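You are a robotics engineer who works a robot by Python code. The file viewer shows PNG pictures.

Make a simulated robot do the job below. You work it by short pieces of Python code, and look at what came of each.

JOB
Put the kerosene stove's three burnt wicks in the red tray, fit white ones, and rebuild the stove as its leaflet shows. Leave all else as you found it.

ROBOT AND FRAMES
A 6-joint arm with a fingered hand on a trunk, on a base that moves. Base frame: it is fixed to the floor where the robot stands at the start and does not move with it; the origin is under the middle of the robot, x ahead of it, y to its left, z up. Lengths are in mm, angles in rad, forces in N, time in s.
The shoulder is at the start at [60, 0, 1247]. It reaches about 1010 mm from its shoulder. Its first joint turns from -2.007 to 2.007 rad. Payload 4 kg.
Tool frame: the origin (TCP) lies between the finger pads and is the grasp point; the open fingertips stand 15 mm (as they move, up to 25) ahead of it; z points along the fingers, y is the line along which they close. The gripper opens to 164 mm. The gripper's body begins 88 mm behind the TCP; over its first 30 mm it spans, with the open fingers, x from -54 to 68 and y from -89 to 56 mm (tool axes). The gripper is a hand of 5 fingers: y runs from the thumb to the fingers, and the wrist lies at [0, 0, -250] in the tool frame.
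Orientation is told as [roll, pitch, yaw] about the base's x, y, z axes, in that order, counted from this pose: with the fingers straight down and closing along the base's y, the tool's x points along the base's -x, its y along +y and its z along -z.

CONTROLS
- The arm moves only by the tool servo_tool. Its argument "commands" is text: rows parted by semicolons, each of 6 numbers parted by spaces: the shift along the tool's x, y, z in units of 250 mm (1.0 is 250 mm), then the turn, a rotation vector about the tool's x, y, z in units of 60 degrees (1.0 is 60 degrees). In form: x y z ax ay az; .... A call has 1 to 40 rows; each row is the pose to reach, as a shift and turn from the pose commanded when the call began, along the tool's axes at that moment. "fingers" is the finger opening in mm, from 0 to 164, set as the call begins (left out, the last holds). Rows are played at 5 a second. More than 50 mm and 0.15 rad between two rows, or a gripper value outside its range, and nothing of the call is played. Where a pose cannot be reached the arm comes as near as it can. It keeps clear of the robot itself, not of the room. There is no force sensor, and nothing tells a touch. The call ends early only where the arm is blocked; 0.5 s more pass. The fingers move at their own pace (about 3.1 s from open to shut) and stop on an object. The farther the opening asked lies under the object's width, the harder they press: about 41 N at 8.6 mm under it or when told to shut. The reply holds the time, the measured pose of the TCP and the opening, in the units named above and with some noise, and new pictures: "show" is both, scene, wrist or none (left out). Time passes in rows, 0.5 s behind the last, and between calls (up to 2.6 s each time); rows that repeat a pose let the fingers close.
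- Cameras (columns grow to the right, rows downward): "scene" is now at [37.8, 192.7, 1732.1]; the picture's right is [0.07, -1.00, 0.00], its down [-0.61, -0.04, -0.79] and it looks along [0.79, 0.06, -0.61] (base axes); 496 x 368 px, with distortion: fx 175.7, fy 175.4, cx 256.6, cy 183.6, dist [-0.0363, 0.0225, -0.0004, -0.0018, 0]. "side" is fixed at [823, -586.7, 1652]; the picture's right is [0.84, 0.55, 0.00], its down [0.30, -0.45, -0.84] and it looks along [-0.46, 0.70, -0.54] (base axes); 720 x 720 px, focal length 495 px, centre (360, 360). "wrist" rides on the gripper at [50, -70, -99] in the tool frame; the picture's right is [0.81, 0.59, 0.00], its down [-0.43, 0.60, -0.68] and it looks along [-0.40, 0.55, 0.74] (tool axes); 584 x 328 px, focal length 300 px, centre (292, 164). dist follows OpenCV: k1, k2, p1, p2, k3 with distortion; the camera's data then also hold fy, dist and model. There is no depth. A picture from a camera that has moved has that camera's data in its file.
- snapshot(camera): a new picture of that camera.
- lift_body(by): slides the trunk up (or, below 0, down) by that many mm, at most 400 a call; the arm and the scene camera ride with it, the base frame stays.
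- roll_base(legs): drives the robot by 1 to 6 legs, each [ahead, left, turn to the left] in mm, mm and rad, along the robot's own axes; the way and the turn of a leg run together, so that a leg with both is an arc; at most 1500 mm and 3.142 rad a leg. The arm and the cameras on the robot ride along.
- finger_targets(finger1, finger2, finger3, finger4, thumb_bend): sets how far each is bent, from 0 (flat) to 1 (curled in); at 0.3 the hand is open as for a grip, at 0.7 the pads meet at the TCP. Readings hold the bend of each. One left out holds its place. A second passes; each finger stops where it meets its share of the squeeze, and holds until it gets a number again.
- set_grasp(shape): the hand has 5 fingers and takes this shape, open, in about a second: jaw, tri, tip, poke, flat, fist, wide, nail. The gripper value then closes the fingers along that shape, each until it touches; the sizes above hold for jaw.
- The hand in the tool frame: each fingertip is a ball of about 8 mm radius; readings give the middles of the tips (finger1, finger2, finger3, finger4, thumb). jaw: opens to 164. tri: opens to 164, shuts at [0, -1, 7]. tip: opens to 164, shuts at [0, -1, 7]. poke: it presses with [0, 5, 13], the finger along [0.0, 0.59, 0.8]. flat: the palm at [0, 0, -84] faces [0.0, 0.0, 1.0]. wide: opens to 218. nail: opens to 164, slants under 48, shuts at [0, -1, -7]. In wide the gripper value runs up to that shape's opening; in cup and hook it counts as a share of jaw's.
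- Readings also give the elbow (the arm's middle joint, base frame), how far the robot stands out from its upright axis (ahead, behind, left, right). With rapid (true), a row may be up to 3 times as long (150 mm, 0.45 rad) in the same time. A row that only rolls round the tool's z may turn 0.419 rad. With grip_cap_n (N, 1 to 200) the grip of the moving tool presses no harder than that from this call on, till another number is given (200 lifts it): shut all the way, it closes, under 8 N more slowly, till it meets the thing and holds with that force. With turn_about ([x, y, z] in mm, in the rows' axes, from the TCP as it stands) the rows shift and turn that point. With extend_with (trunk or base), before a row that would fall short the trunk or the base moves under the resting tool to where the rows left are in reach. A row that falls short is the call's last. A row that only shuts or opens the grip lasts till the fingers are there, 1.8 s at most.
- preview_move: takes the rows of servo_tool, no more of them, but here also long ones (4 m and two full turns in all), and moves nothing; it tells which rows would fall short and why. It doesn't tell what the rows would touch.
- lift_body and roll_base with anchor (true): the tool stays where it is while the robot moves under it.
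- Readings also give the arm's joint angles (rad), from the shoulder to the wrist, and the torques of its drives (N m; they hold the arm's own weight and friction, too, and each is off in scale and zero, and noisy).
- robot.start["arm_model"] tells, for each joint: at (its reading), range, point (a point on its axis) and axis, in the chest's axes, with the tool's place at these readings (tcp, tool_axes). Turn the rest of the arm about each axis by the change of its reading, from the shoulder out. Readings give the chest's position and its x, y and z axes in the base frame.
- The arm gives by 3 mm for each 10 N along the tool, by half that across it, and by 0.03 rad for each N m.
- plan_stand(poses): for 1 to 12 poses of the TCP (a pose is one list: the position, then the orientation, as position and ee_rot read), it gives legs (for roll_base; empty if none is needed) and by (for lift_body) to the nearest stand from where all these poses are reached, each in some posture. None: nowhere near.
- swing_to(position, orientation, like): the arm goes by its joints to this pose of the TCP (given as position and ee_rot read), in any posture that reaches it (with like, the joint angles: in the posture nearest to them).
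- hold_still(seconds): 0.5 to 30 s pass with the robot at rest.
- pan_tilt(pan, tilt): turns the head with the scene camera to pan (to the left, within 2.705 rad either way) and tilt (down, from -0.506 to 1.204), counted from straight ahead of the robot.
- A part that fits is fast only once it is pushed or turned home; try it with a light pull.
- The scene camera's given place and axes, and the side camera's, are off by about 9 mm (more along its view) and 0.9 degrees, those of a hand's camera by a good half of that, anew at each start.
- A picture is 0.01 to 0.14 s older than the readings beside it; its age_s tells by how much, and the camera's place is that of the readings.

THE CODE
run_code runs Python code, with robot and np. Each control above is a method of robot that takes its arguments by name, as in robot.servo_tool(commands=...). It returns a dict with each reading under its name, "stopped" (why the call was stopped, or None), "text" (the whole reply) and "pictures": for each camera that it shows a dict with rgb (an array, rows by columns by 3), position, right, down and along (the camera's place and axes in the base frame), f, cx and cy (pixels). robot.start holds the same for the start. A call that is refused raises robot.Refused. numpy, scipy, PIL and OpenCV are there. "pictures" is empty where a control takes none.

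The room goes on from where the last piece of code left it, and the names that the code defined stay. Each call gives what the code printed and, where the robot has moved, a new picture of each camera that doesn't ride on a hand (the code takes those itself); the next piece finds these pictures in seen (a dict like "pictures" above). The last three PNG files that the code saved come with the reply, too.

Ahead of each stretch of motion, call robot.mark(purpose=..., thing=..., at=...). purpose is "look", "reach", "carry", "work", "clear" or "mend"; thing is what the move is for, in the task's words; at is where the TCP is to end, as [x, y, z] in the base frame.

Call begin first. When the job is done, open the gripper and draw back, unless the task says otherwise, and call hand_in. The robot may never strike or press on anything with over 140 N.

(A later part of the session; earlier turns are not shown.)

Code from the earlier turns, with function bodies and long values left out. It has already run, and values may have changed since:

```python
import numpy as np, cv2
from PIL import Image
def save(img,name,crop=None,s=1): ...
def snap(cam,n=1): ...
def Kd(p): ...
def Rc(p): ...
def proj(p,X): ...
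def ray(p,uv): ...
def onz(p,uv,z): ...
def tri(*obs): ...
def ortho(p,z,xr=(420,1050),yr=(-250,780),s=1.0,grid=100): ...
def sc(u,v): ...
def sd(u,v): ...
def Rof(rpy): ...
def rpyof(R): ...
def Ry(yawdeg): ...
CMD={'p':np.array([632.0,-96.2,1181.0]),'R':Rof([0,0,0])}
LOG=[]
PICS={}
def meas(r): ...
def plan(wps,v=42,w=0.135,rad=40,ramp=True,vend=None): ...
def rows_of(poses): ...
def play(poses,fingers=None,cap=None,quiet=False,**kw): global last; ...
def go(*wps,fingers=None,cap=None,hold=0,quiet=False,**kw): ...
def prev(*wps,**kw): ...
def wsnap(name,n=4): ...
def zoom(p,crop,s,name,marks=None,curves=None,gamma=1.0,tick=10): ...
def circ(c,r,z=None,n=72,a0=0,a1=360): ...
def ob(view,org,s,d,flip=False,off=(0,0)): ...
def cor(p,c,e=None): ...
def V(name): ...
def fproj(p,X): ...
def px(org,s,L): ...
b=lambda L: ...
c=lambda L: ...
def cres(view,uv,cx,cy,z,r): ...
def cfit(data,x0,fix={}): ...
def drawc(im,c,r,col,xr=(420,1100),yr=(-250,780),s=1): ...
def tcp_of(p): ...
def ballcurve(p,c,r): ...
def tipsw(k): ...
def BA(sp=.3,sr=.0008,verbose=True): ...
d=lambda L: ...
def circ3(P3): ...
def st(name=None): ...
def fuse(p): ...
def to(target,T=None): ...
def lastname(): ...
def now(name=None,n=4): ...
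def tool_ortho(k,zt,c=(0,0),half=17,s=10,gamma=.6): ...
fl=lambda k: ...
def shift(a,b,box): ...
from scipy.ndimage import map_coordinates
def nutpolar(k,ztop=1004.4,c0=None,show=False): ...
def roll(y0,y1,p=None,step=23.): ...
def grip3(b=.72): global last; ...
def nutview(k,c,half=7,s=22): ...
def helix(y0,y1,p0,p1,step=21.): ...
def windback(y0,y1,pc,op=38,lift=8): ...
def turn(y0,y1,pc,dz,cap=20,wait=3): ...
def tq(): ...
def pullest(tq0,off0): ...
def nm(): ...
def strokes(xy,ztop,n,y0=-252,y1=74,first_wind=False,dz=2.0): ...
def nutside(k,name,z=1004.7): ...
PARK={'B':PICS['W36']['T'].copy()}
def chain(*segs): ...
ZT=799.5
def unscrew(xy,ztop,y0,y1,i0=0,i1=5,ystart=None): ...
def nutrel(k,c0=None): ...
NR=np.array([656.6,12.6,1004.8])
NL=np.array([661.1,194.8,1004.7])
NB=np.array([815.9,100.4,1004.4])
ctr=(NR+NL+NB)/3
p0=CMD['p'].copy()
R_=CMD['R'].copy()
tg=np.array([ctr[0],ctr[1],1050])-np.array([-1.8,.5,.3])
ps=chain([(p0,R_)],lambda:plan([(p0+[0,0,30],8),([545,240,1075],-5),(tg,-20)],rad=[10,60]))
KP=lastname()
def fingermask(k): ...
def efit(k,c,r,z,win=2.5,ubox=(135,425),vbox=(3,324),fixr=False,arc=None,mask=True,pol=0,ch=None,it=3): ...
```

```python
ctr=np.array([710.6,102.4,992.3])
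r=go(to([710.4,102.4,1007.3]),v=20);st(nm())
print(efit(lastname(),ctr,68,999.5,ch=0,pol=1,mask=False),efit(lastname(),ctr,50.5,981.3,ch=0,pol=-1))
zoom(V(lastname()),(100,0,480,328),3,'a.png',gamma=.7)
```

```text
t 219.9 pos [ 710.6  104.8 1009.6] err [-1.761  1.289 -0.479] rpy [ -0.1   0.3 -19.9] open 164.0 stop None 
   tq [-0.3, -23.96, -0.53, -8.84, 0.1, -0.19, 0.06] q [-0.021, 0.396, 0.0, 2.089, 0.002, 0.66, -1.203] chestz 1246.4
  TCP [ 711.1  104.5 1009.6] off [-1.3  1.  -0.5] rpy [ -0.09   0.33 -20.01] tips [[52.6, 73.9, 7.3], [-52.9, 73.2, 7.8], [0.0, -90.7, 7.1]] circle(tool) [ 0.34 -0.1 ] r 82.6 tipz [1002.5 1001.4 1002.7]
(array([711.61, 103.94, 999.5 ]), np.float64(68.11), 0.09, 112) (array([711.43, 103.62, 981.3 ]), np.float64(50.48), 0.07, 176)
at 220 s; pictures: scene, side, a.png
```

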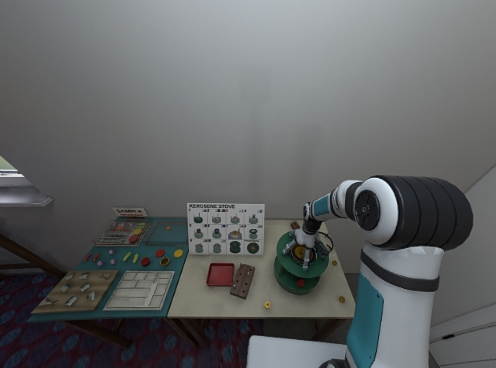

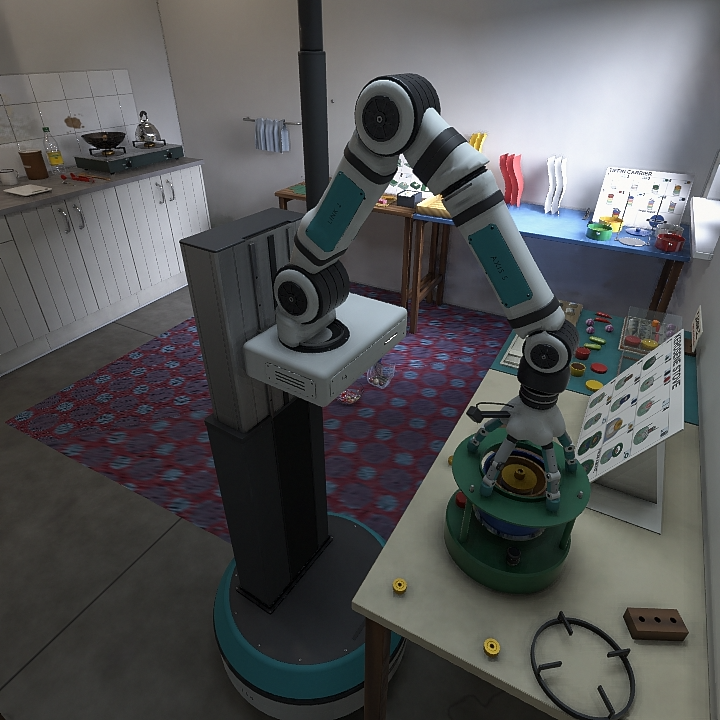

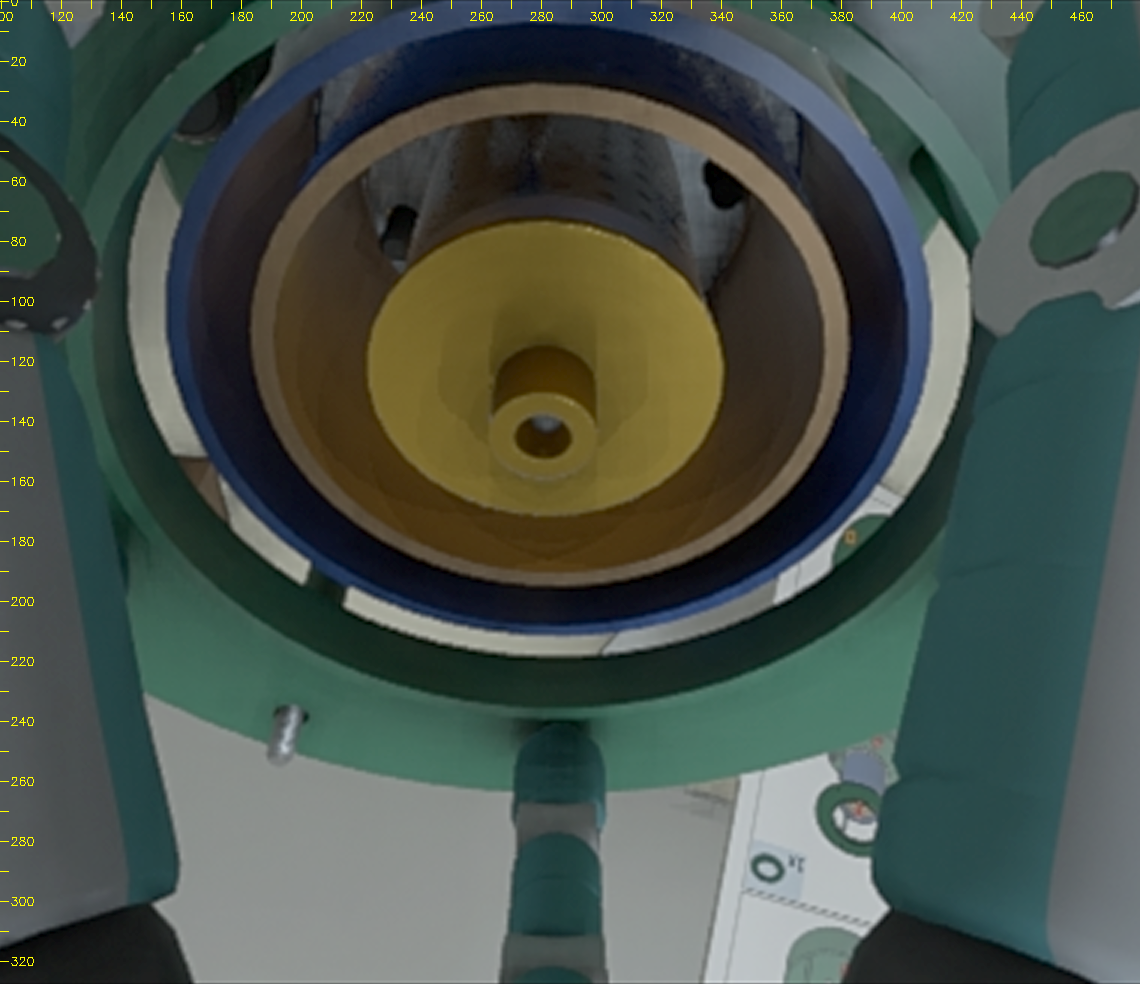

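```python
r=go(CMD['p']+[.4,-.6,-1.6],fingers=124,cap=25,hold=5);st(nm());KG=lastname();print(r['fingertips'])
print(efit(KG,ctr,68,999.5,ch=0,pol=1,mask=False))
i1=zoom(V(KG),(130,130,430,300),4,None,gamma=.7)
robot.mark(purpose='carry',thing='top plate',at=[585,-106,820])
tq0=tq();r=go(CMD['p']+[0,0,16],v=5);st(nm());KL=lastname();print(tq()-tq0)
print(efit(KL,ctr,68,999.5+PICS[KL]['T'][2]-PICS[KG]['T'][2],ch=0,pol=1,mask=False))
i2=zoom(V(KL),(130,130,430,300),4,None,gamma=.7)
Image.fromarray(np.vstack([i1,i2])).save('a.png')
PICS['Sx']=snap('side',6);zoom(V('Sx'),(435,380,640,610),4,'c.png',gamma=.6)
```

```text
t 221.4 pos [ 711.8  102.4 1008.7] err [-0.961 -0.511  0.221] rpy [ -0.1   0.  -19.9] open 137.4 stop None 
   tq [0.47, -21.37, -0.46, -7.68, 0.07, -0.13, 0.03] q [-0.019, 0.398, 0.0, 2.089, -0.002, 0.654, -1.203] chestz 1246.4
  TCP [ 710.9  102.6 1009.5] off [-1.8 -0.3  1.1] rpy [ -0.07   0.05 -19.89] tips [[43.8, 61.0, 6.7], [-43.9, 61.1, 7.1], [-0.4, -76.1, 8.2]] circle(tool) [-0.12 -0.52] r 67.59 tipz [1002.8 1002.3 1001.4]
[[71.1, -22.9, 7.2], [43.8, 61.0, 6.7], [-43.9, 61.1, 7.1], [-71.7, -23.9, 7.1], [-0.4, -76.1, 8.2]]
(array([710.84, 102.51, 999.5 ]), np.float64(68.19), 0.12, 103)
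t 222.7 pos [ 710.8  103.3 1023.5] err [-1.961  0.389 -0.979] rpy [ -0.1   0.3 -20.1] open 137.0 stop None 
   tq [0.41, -24.46, -0.3, -10.32, 0.1, -0.06, 0.04] q [-0.017, 0.367, 0.0, 2.086, 0.002, 0.693, -1.206] chestz 1246.4
  TCP [ 710.7  103.2 1023.9] off [-2.1  0.3 -0.5] rpy [ -0.06   0.25 -20.  ] tips [[44.5, 61.5, 7.0], [-43.9, 61.1, 7.1], [-0.4, -76.1, 8.2]] circle(tool) [ 0.58 -0.29] r 67.81 tipz [1017.1 1016.6 1015.8]
[-0.06 -3.09  0.16 -2.64  0.03  0.07  0.01]
(array([ 710.27,  103.19, 1013.9 ]), np.float64(68.06), 0.15, 98)
at 223 s; pictures: scene, side, a.png, c.png
```

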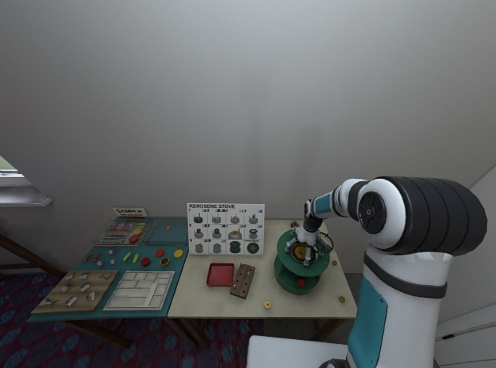

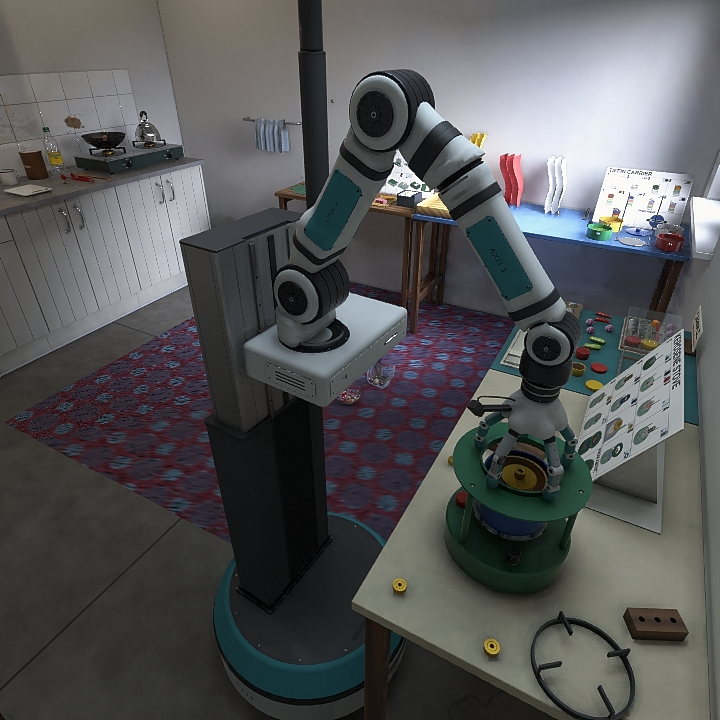

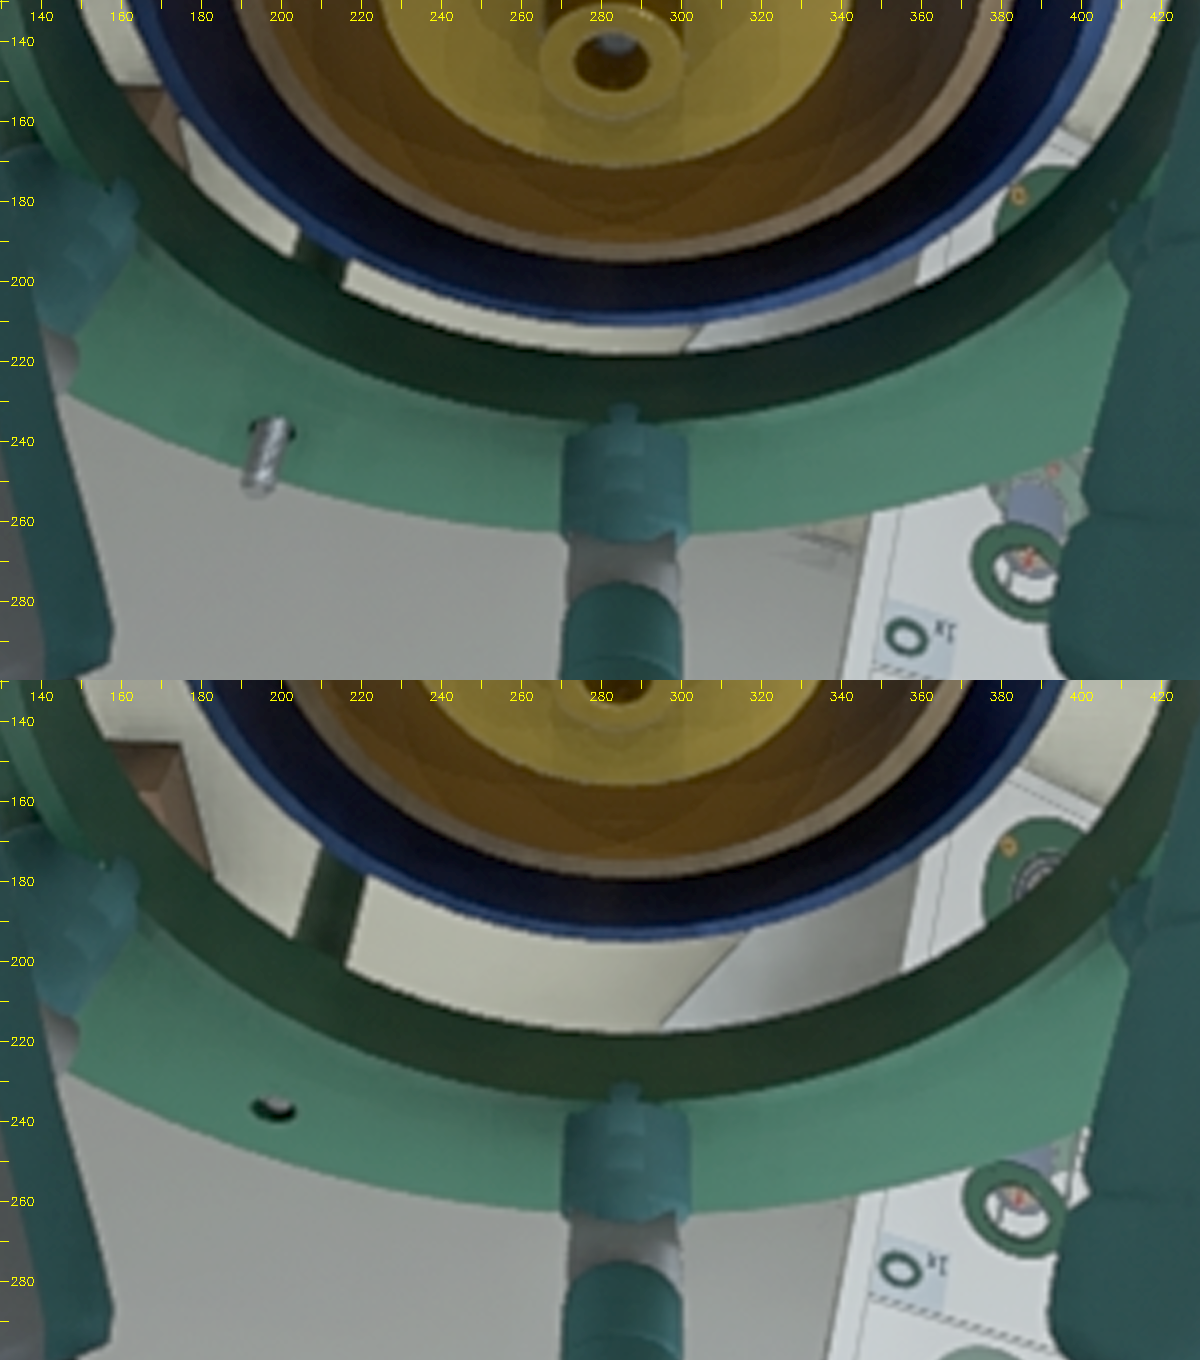

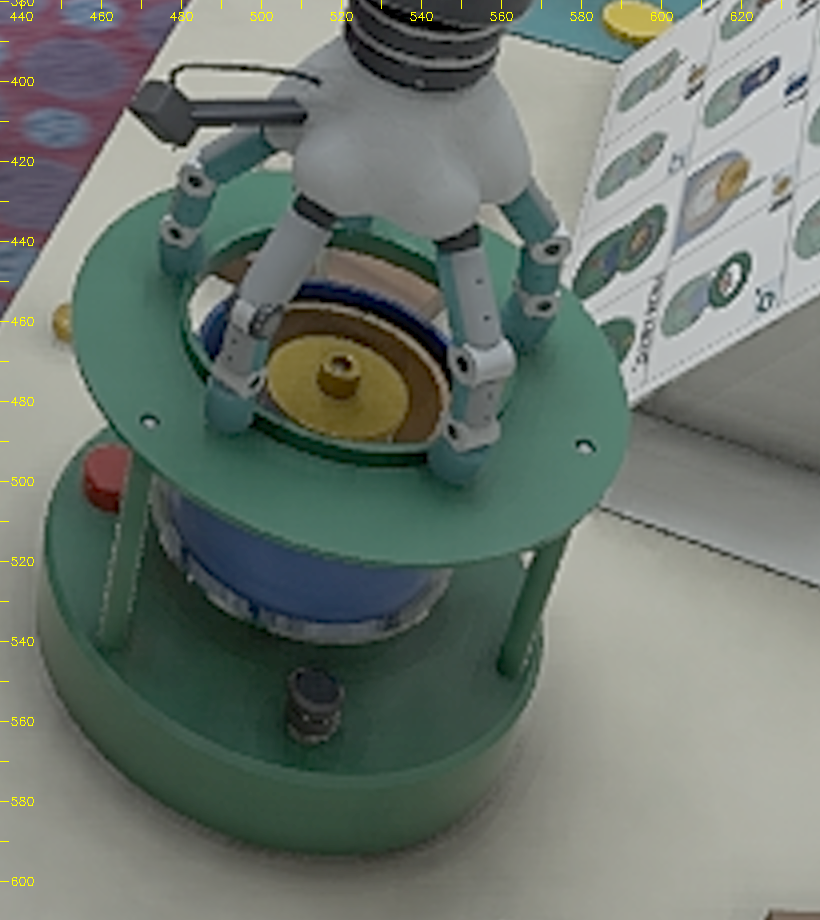

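```python
G_plate=dict(kg=KG,kl=KL,T=PICS[KG]['T'].copy(),Rm=PICS[KG]['Rm'].copy())
r=go(CMD['p']+[0,0,38],[589,-106,1062],[589,-106,1000],[589.5,-105,824],rad=[20,35,0],v=[30,40,30,38]);st(nm())
zoom(V(lastname()),(100,0,480,328),3,'a.png',gamma=.7)
PICS['Sx']=snap('side',6);zoom(V('Sx'),(320,500,520,680),5,'c.png',gamma=.6)
```

```text
t 226.8 pos [ 587.9 -106.8  824.4] err [-1.6 -1.8  0.4] rpy [  0.    0.3 -20.1] open 136.9 stop None 
   tq [0.11, -27.94, -0.45, -3.29, 0.01, -0.06, 0.07] q [0.55, 0.789, 0.0, 2.187, -0.007, 0.169, -1.766] chestz 1247.8
  TCP [ 587.6 -105.8  824.9] off [-1.9 -0.8  0.9] rpy [  0.04   0.31 -20.02] tips [[44.9, 59.5, 6.8], [-44.0, 59.8, 7.0], [0.3, -77.2, 8.3]] circle(tool) [ 0.24 -1.56] r 67.64 tipz [818.3 817.7 816.5]
at 227 s; pictures: scene, side, a.png, c.png
```

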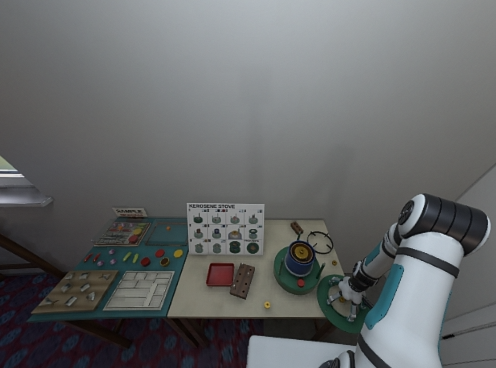

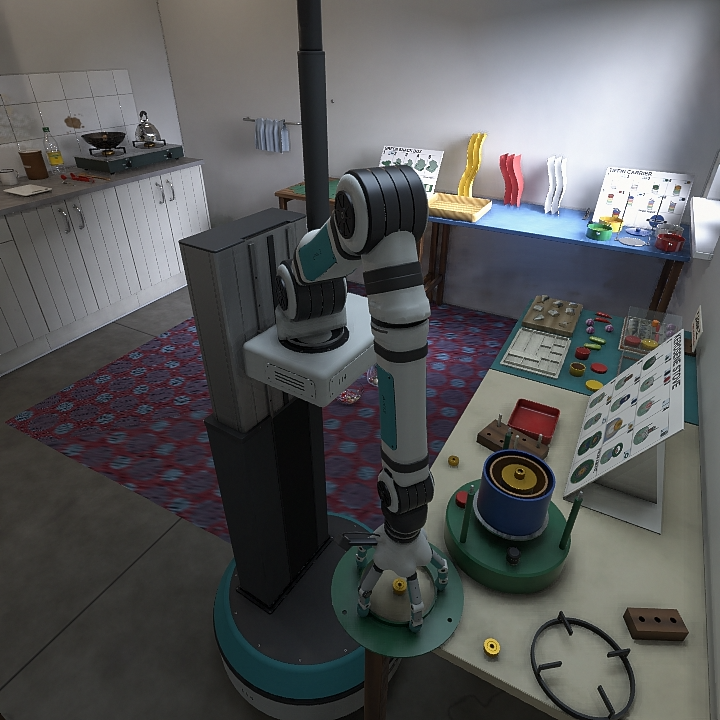

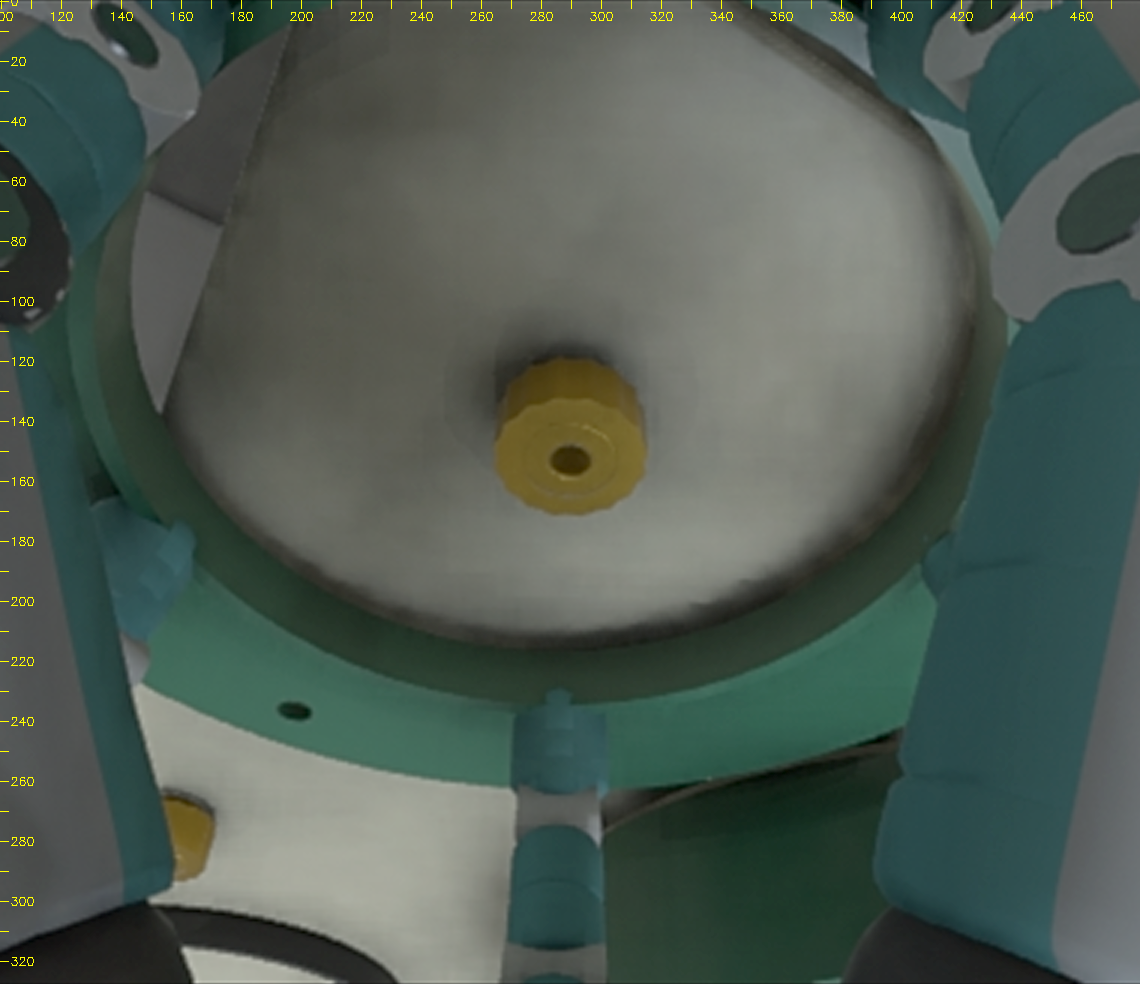

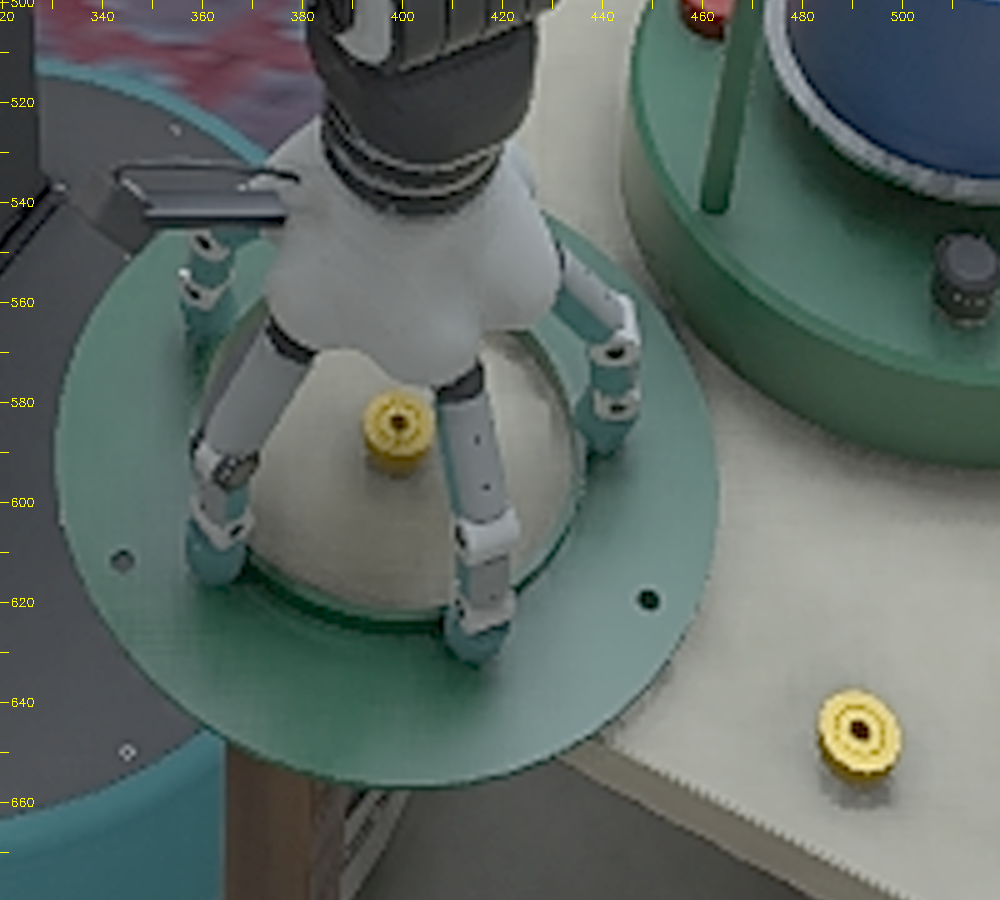

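```python
tq0=tq();r=go(CMD['p']+[0,.5,-5.2],v=3);st(nm());P_plate=dict(k=lastname(),T=PICS[lastname()]['T'].copy(),cmd=CMD['p'].copy());print(tq()-tq0)
ok=(PICS[lastname()]['T']-CMD['p'])[2]>1.2 or (tq()-tq0)[1]>1.2
print(ok)
if ok:
    robot.mark(purpose='clear',thing='top plate',at=[588,-105,870])
    p0=CMD['p'].copy();R_=CMD['R'].copy()
    r=play([(p0,R_)]*2+[(p0+[0,0,8],R_),(p0+[0,0,40],R_)],fingers=160);now(nm());KPP=lastname()
    robot.mark(purpose='reach',thing='flame spreader',at=[712,102.5,995])
    r=go([592,-100,1060],([713.8,102.5,1030],-20),fingers=32,rad=70);st(nm())
    print(efit(lastname(),ctr,31.4,978.3,ch=2,pol=-1),efit(lastname(),ctr,9,992.2,ch=0,pol=-1,win=2))
    zoom(V(lastname()),(100,0,480,328),3,'a.png',gamma=.7)
```

```text
t 227.8 pos [ 586.9 -105.7  819.8] err [-2.6 -1.2  1. ] rpy [ -0.2   0.  -19.9] open 136.9 stop None 
   tq [0.26, -26.99, -0.52, -2.31, 0.24, 0.17, 0.06] q [0.55, 0.803, 0.0, 2.183, -0.005, 0.154, -1.768] chestz 1247.8
  TCP [ 587.  -106.1  820.3] off [-2.5 -1.6  1.5] rpy [ -0.1   -0.02 -19.94] tips [[44.9, 59.5, 6.8], [-44.0, 59.8, 7.0], [0.3, -77.2, 8.3]] circle(tool) [ 0.24 -1.56] r 67.64 tipz [813.3 813.2 812.1]
[ 0.15  0.95 -0.07  0.98  0.23  0.23 -0.01]
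True
t 230.1 pos [ 586.6 -104.6  858.1] err [-2.9 -0.1 -0.7] rpy [ -0.1   0.4 -20. ] open 160.8 stop None 
   tq [-0.17, -24.71, -0.61, -4.07, 0.1, -0.05, -0.03] q [0.546, 0.689, 0.0, 2.229, -0.007, 0.227, -1.761] chestz 1246.1
t 233.6 pos [ 710.1  101.8 1032.8] err [-3.7 -0.7  2.8] rpy [ -0.1   0.4 -20. ] open 32.2 stop None 
   tq [0.33, -23.59, -0.55, -9.13, 0.14, -0.15, 0.03] q [-0.016, 0.351, 0.0, 2.086, 0.002, 0.71, -1.208] chestz 1246.8
  TCP [ 710.3  101.1 1032.4] off [-3.5 -1.4  2.4] rpy [ -0.04   0.31 -20.01] tips [[14.1, 19.3, 5.7], [-14.4, 19.2, 6.1], [0.6, -24.1, 5.6]] circle(tool) [-0.08 -0.09] r 16.02 tipz [1026.8 1026.3 1026.9]
(array([713.29, 103.06, 978.3 ]), np.float64(31.63), 0.08, 97) (array([711.88, 102.01, 992.2 ]), np.float64(7.47), 0.14, 66)
at 234 s; pictures: scene, side, a.png
```

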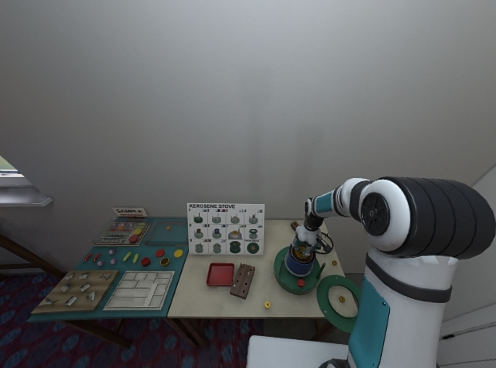

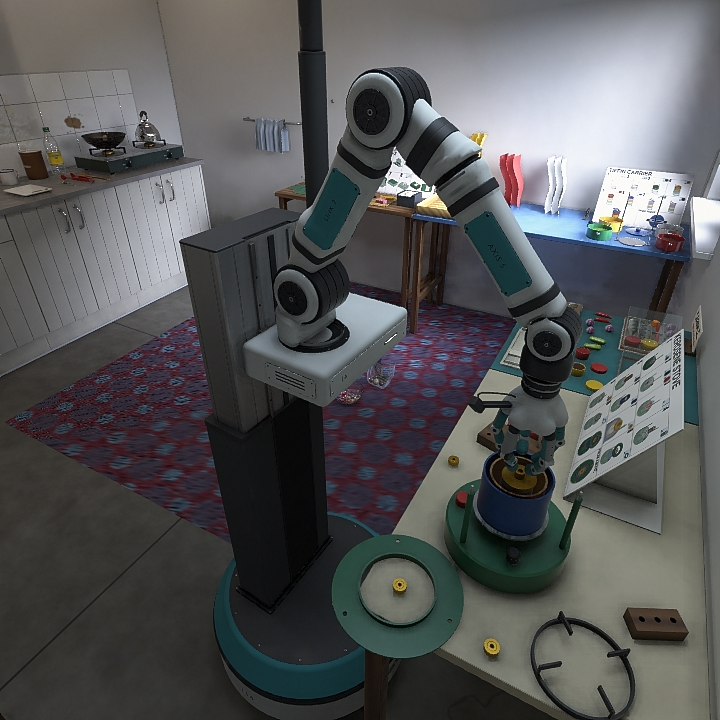

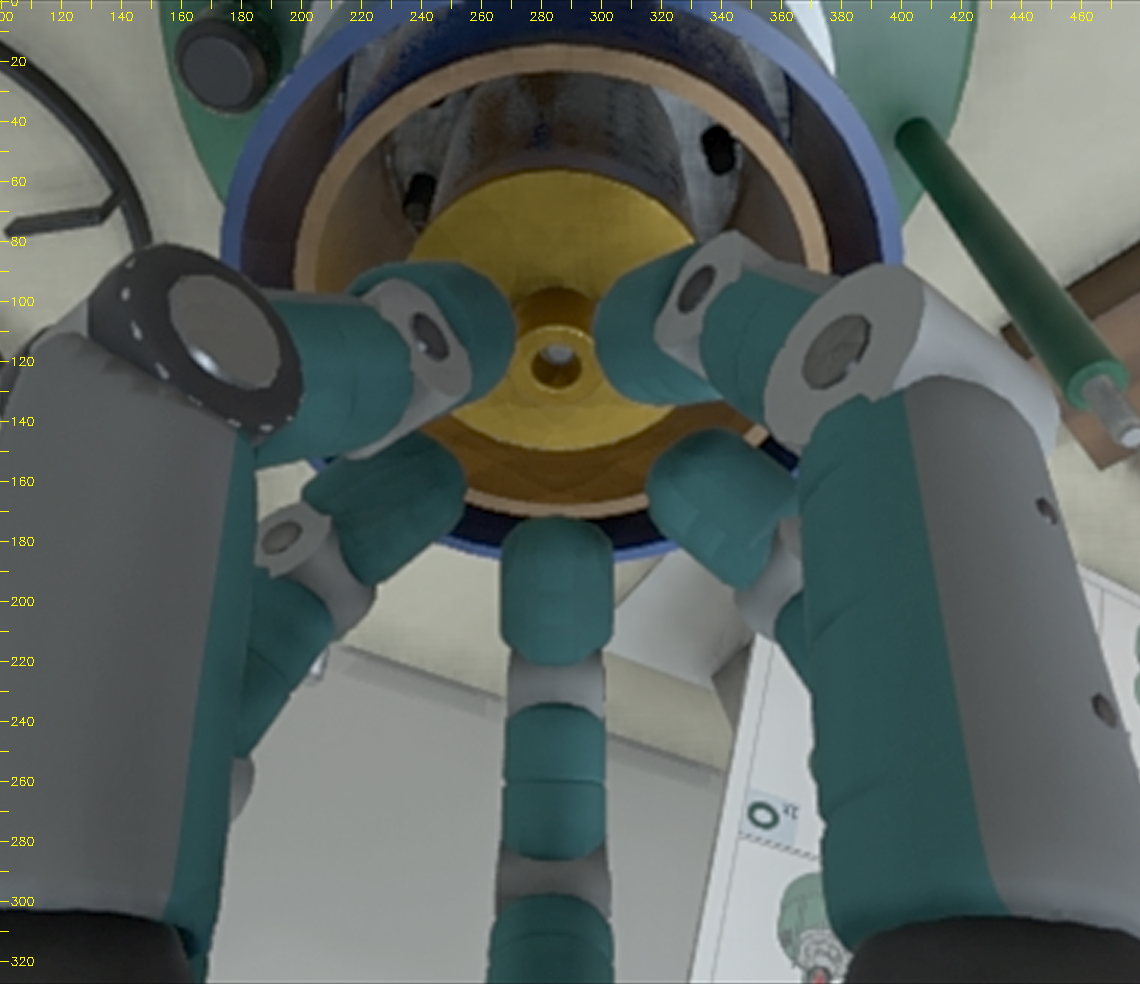

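```python
k=lastname();print(onz(V(k),(285.3,122.3),992.2))
r=go(to([712.8,102.7,995.0]),v=15);st(nm());k=lastname()
e=efit(k,(712.5,102.5),4.3,992.2,ch=0,pol=1,win=1.5);print(e);i1=zoom(V(k),(220,90,360,220),4,None,gamma=.7,curves=[circ(e[0],e[1],n=24)])
r=go(to([e[0][0],e[0][1],995.0]) if np.linalg.norm(e[0][:2]-[712.5,102.5])<2.5 else CMD['p'],fingers=5,cap=15,hold=4);st(nm());KG=lastname();i2=zoom(V(KG),(220,90,360,220),4,None,gamma=.7)
robot.mark(purpose='carry',thing='flame spreader',at=[533,520,820])
tq0=tq();r=go(CMD['p']+[0,0,5],v=3);st(nm());print(tq()-tq0);i3=zoom(V(lastname()),(220,90,360,220),4,None,gamma=.7)
Image.fromarray(np.hstack([i1,i2,i3])).save('a.png')
Image.fromarray(np.hstack([zoom(V(k),(170,0,400,130),3,None,gamma=.6) for k in(KG,lastname())])).save('b.png')
```

```text
[713.357 103.082 992.2  ]
t 234.7 pos [713.5 102.  997.6] err [-2.775 -2.069  5.041] rpy [ -0.1   0.3 -20. ] open 32.8 stop None 
   tq [0.01, -14.69, -0.34, -4.33, -0.07, -0.54, 0.08] q [-0.019, 0.433, 0.0, 2.073, 0.002, 0.637, -1.204] chestz 1247.4
  TCP [713.8 102.2 997.4] off [-2.5 -1.8  4.8] rpy [ -0.     0.26 -20.02] tips [[14.1, 19.3, 5.7], [-14.1, 19.3, 5.7], [0.6, -24.1, 5.6]] circle(tool) [-0.   -0.11] r 15.99 tipz [991.7 991.6 991.8]
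(array([712.04, 101.52, 992.2 ]), np.float64(4.65), 0.08, 167)
t 235.9 pos [713.6 102.  996.1] err [-0.92 -1.36  5.92] rpy [ -0.2   0.1 -20. ] open 19.6 stop None 
   tq [0.11, -14.57, -0.25, -3.92, 0.01, -0.52, 0.08] q [-0.019, 0.433, 0.0, 2.079, -0.002, 0.632, -1.201] chestz 1247.0
  TCP [712.9 101.7 996.3] off [-1.6 -1.7  6.1] rpy [ -0.21   0.04 -20.  ] tips [[8.0, 10.5, 3.8], [-8.2, 11.0, 4.9], [0.2, -13.6, 4.6]] circle(tool) [-0.43 -0.08] r 5.53 tipz [992.4 991.3 991.7]
t 236.6 pos [713.7 102.3 996.2] err [-0.82 -1.06  1.02] rpy [ -0.2   0.3 -20. ] open 19.6 stop None 
   tq [-0.41, -22.21, -0.43, -7.29, 0.3, -0.33, 0.06] q [-0.021, 0.433, 0.0, 2.077, -0.003, 0.637, -1.197] chestz 1246.2
  TCP [713.2 102.1 996.3] off [-1.3 -1.3  1.1] rpy [ -0.27   0.28 -20.04] tips [[8.0, 10.5, 3.8], [-7.9, 10.4, 3.9], [-0.1, -13.9, 5.0]] circle(tool) [ 0.12 -0.43] r 5.47 tipz [992.5 992.3 991.3]
[-0.52 -7.64 -0.18 -3.37  0.29  0.19 -0.02]
at 237 s; pictures: scene, side, a.png, b.png
```

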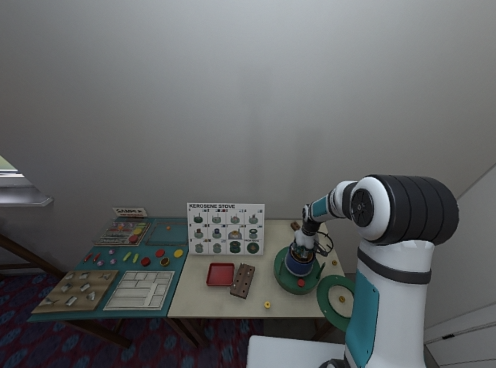

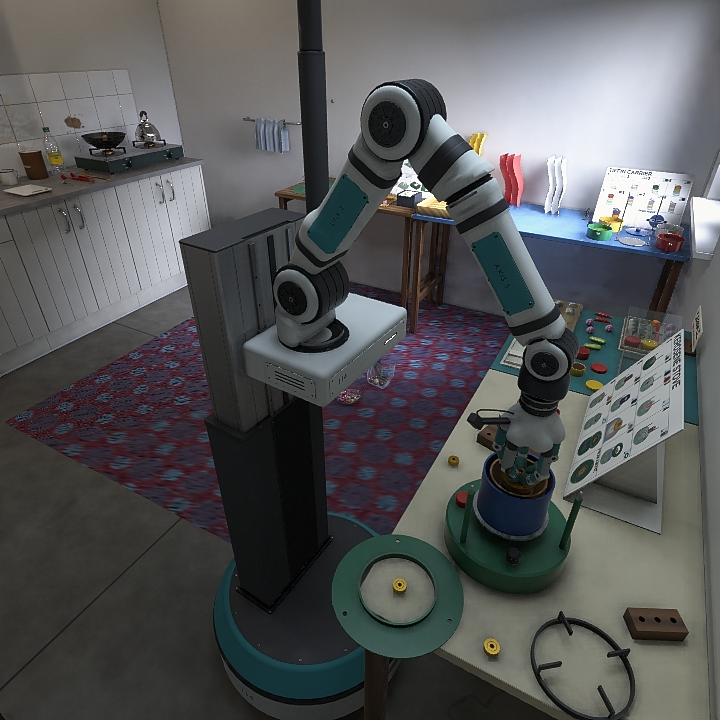

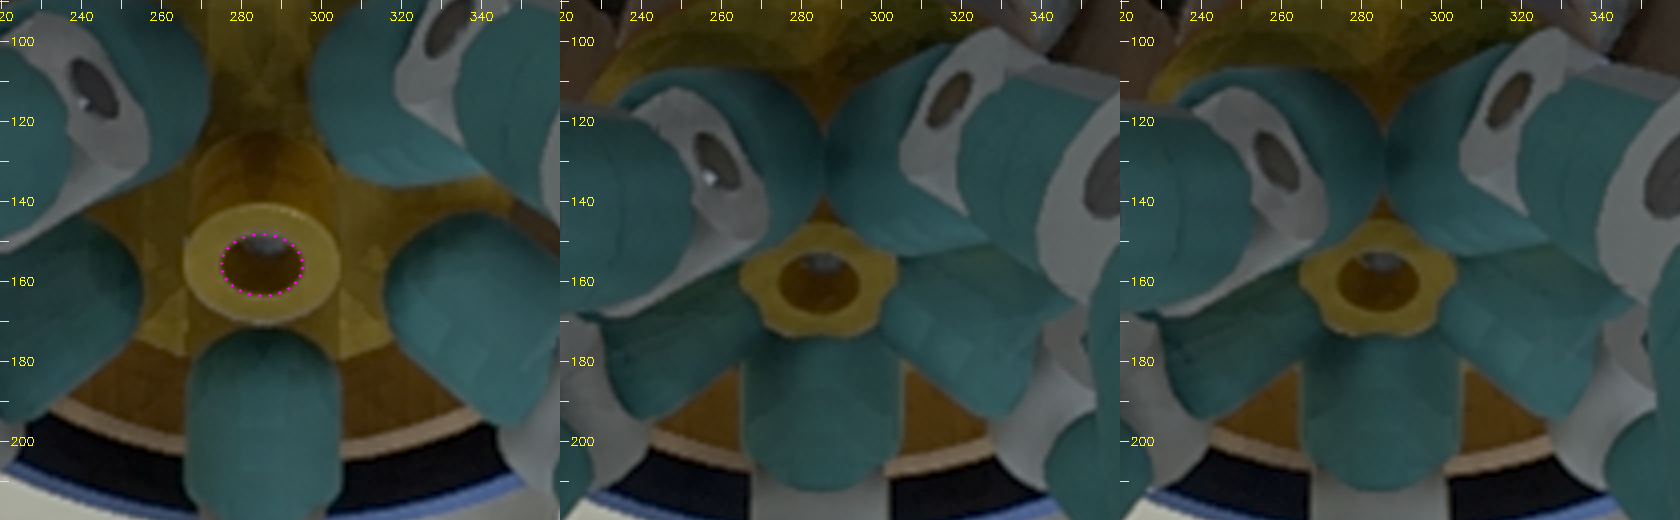

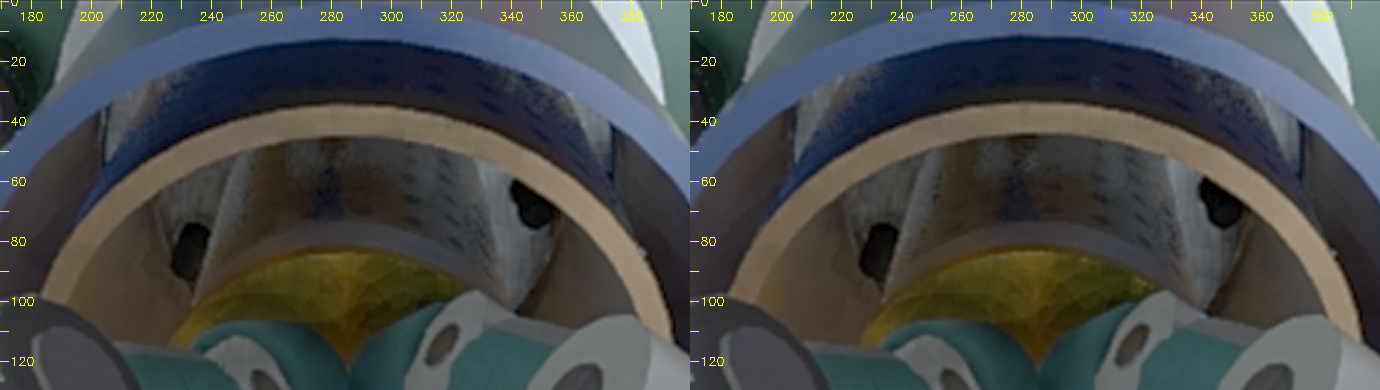

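```python
T0=PICS[lastname()]['T'].copy();K0=lastname()
tq0=tq();r=go(CMD['p']+[0,0,4.5],v=3);st(nm());print(tq()-tq0,PICS[lastname()]['T']-T0)
Image.fromarray(np.hstack([zoom(V(k),(170,0,400,230),3,None,gamma=.6) for k in(K0,lastname())])).save('b.png')
```

```text
t 237.4 pos [713.1 102.4 998.8] err [-1.42 -0.96 -0.88] rpy [ -0.1   0.5 -20. ] open 19.3 stop None 
   tq [0.4, -24.34, -0.61, -9.56, 0.17, -0.03, 0.03] q [-0.019, 0.424, 0.0, 2.082, 0.002, 0.641, -1.204] chestz 1247.1
  TCP [712.9 102.9 998.5] off [-1.6 -0.4 -1.2] rpy [ -0.11   0.33 -19.94] tips [[8.0, 10.5, 3.8], [-7.9, 10.4, 3.9], [-0.1, -13.9, 5.0]] circle(tool) [ 0.12 -0.43] r 5.47 tipz [994.7 994.5 993.5]
[ 0.81 -2.13 -0.18 -2.27 -0.13  0.3  -0.03] [-0.258  0.888  2.233]
at 237 s; pictures: scene, side, b.png
```

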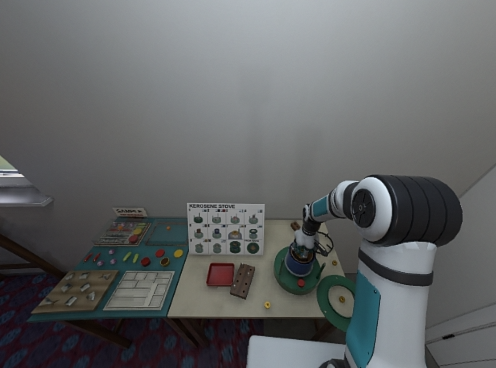

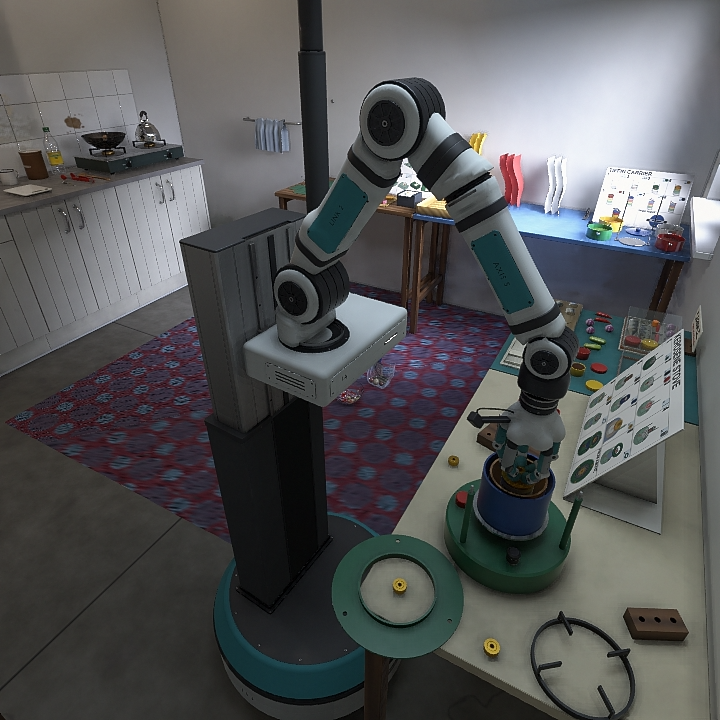

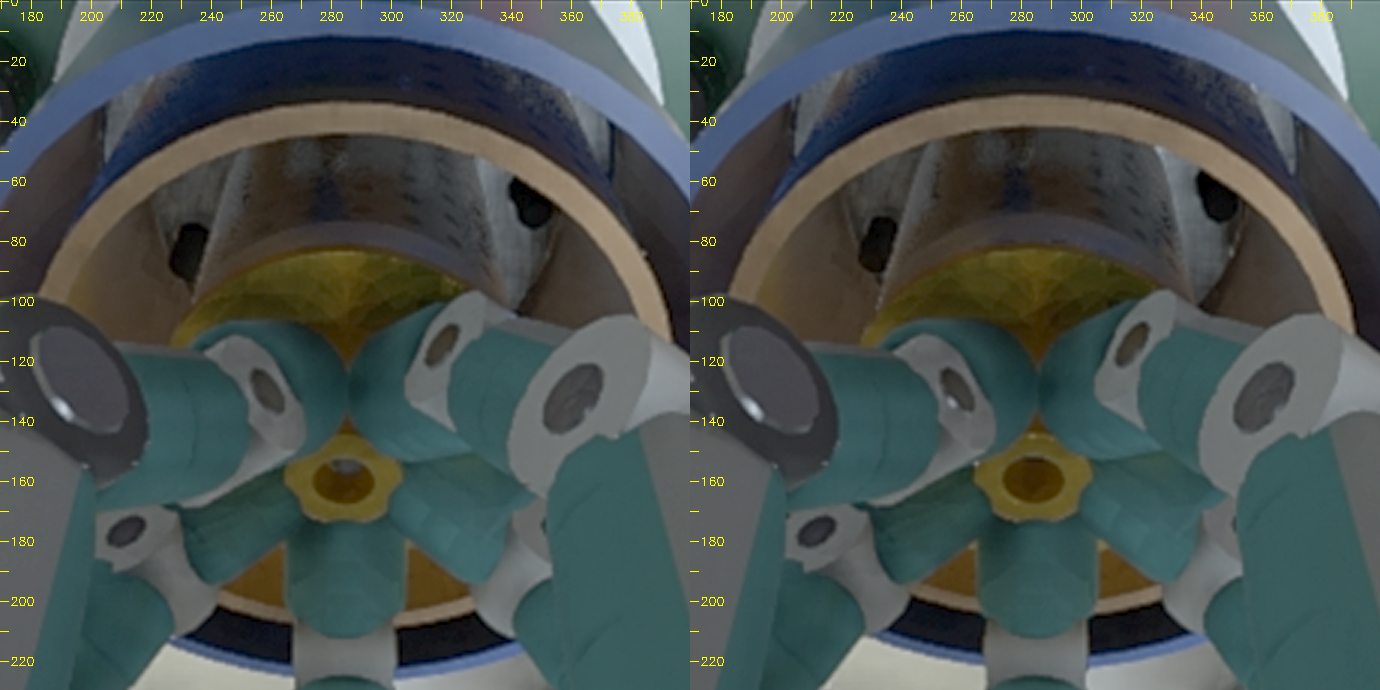

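```python
G_spr=dict(k=KG,T=np.array([713.,102.2,996.3]))
r=go(CMD['p']+[0,0,30],v=10,quiet=True);now(nm());KA=lastname()
r=go(CMD['p']+[0,0,28],[535,520,1030],[535,520,823],rad=[25,70]);st(nm())
Image.fromarray(np.hstack([zoom(V(k),(130,0,440,300),2.2,None,gamma=.6) for k in(KA,lastname())])).save('b.png')
```

```text
t 242.7 pos [532.3 519.3 824.2] err [-2.7 -0.7  1.2] rpy [ -0.1   0.5 -20. ] open 19.3 stop None 
   tq [0.74, -30.94, -0.48, -6.19, 0.01, -0.16, 0.01] q [-0.998, 0.922, 0.0, 1.806, 0.012, 0.415, -0.236] chestz 1247.0
  TCP [532.2 519.3 823.6] off [-2.8 -0.7  0.6] rpy [ -0.07   0.36 -20.04] tips [[8.0, 10.5, 3.8], [-7.9, 10.4, 3.9], [-0.1, -13.9, 5.0]] circle(tool) [ 0.12 -0.43] r 5.47 tipz [819.9 819.7 818.6]
at 243 s; pictures: scene, side, b.png
```

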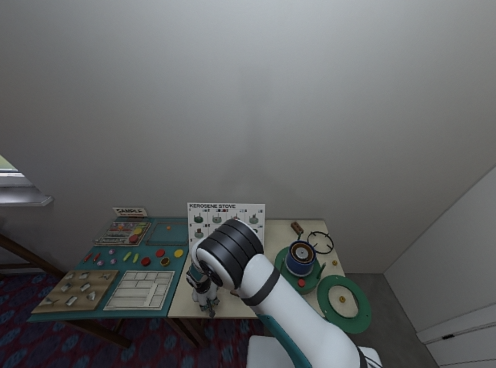

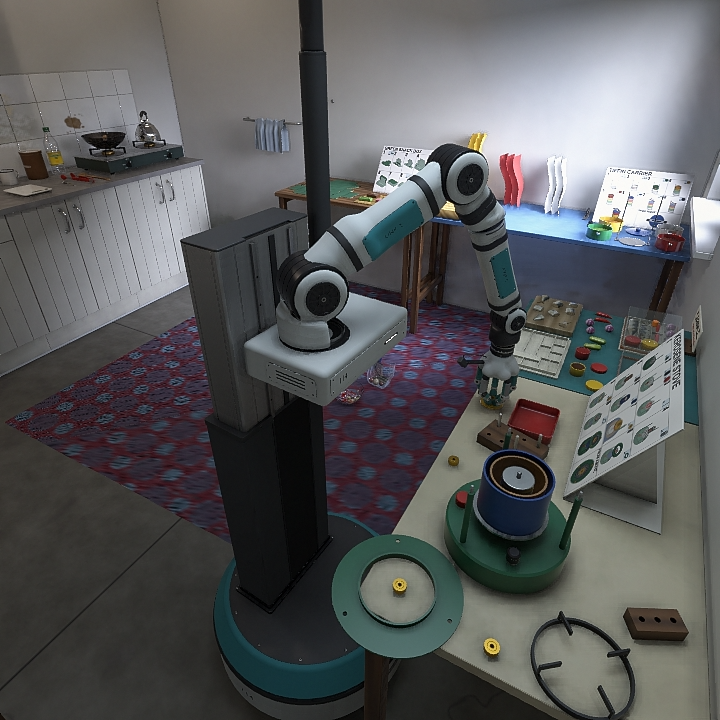

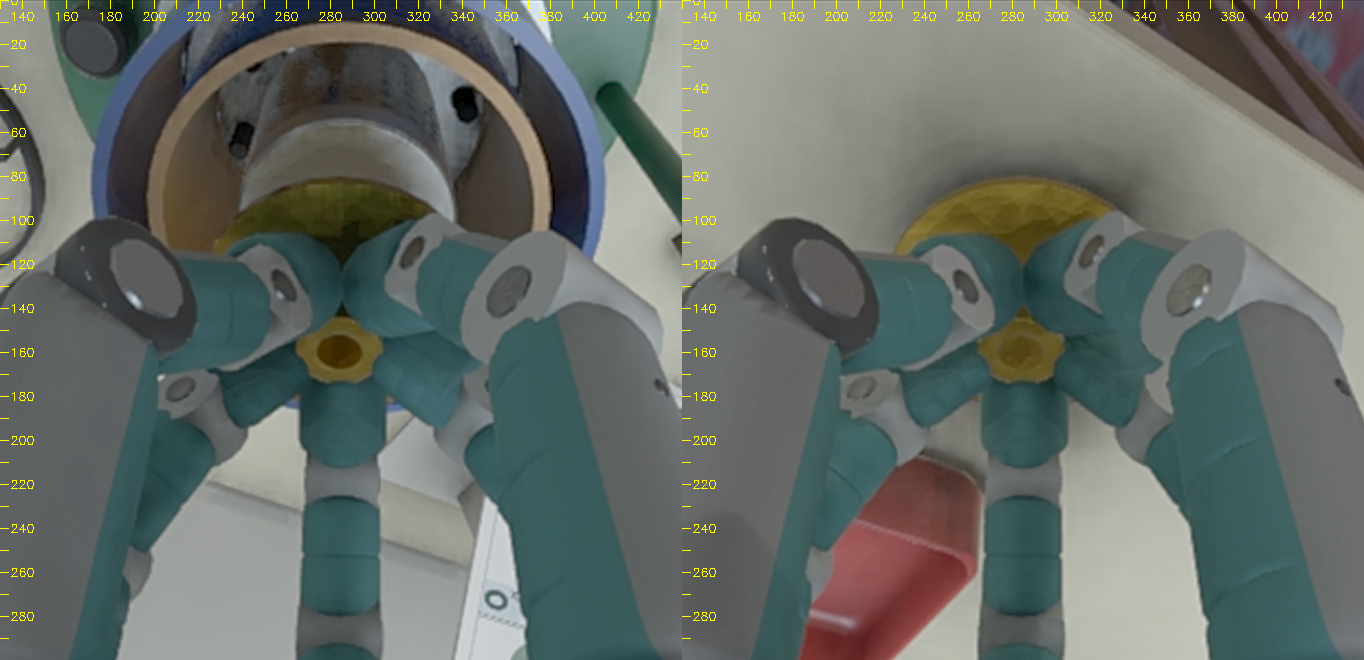

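```python
def setdown(dz,v=3):
    tq0=tq();o0=PICS[lastname()]['T']-CMD['p'];go(CMD['p']+[0,0,-dz],v=v,quiet=True);now(nm());T=PICS[lastname()]['T']
    give=(T-CMD['p']-o0)[2];dq=tq()-tq0;print('setdown T',T.round(1),'give %.1f'%give,'dq',dq[[1,3,5]].round(1));return give,dq[1]
g_,dq=setdown(5.5)
if g_+dq/1.2<1.6: g_,dq=setdown(2.5)
P_spr=dict(k=lastname(),T=PICS[lastname()]['T'].copy())
robot.mark(purpose='clear',thing='flame spreader',at=[532,519,880])
p0=CMD['p'].copy();R_=CMD['R'].copy()
r=play([(p0+[0,0,1],R_)]*2+[(p0+[0,0,8],R_),(p0+[0,0,35],R_),(p0+[0,0,70],R_)],fingers=34);now(nm());P_spr['k2']=lastname()
print(efit(lastname(),(532,519),31.5,800.5,ch=2,pol=-1,win=4))
robot.mark(purpose='reach',thing='blue shell',at=[711,102.5,975])
r=go([560,470,1010],[690,170,1075],([713,103,1045],-19),fingers=142,rad=[70,50]);st(nm());k=lastname()
print(efit(k,ctr,63,985,ch=2,pol=1,win=3),efit(k,ctr,50.5,981.3,ch=0,pol=-1))
zoom(V(k),(100,0,480,328),3,'a.png',gamma=.7,curves=[circ(ctr,63,985),circ(ctr,30,976)])
```

```text
setdown T [532.6 519.3 817.4] give -0.7 dq [-1.6  0.1  0. ]
setdown T [533.4 520.9 816.6] give 1.7 dq [3.7 0.3 0. ]
t 246.2 pos [532.7 520.5 884.3] err [-2.3  0.5 -0.7] rpy [ -0.1   0.3 -20. ] open 32.7 stop None 
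   tq [-0.04, -29.46, -0.54, -7.82, 0.02, 0.0, 0.06] q [-1.002, 0.777, 0.0, 1.861, 0.01, 0.503, -0.23] chestz 1246.9
(array([532.04, 517.03, 800.5 ]), np.float64(30.57), 0.14, 108)
t 249.6 pos [ 711.5  101.1 1044.3] err [-1.5 -1.9 -0.7] rpy [ -0.3   0.2 -18.9] open 141.7 stop None 
   tq [0.22, -23.43, -0.29, -9.58, -0.05, -0.19, 0.06] q [-0.016, 0.325, 0.0, 2.079, -0.003, 0.742, -1.22] chestz 1246.6
  TCP [ 711.6  101.1 1044.6] off [-1.4 -1.9 -0.4] rpy [ -0.27   0.17 -18.94] tips [[45.4, 63.9, 5.6], [-46.4, 63.6, 6.3], [0.7, -79.5, 6.6]] circle(tool) [-0.29 -0.52] r 70.98 tipz [1038.8 1037.8 1038.3]
(array([711.14, 102.47, 985.  ]), np.float64(62.63), 0.17, 127) (array([711.34, 102.61, 981.3 ]), np.float64(50.51), 0.08, 180)
at 250 s; pictures: scene, side, a.png
```

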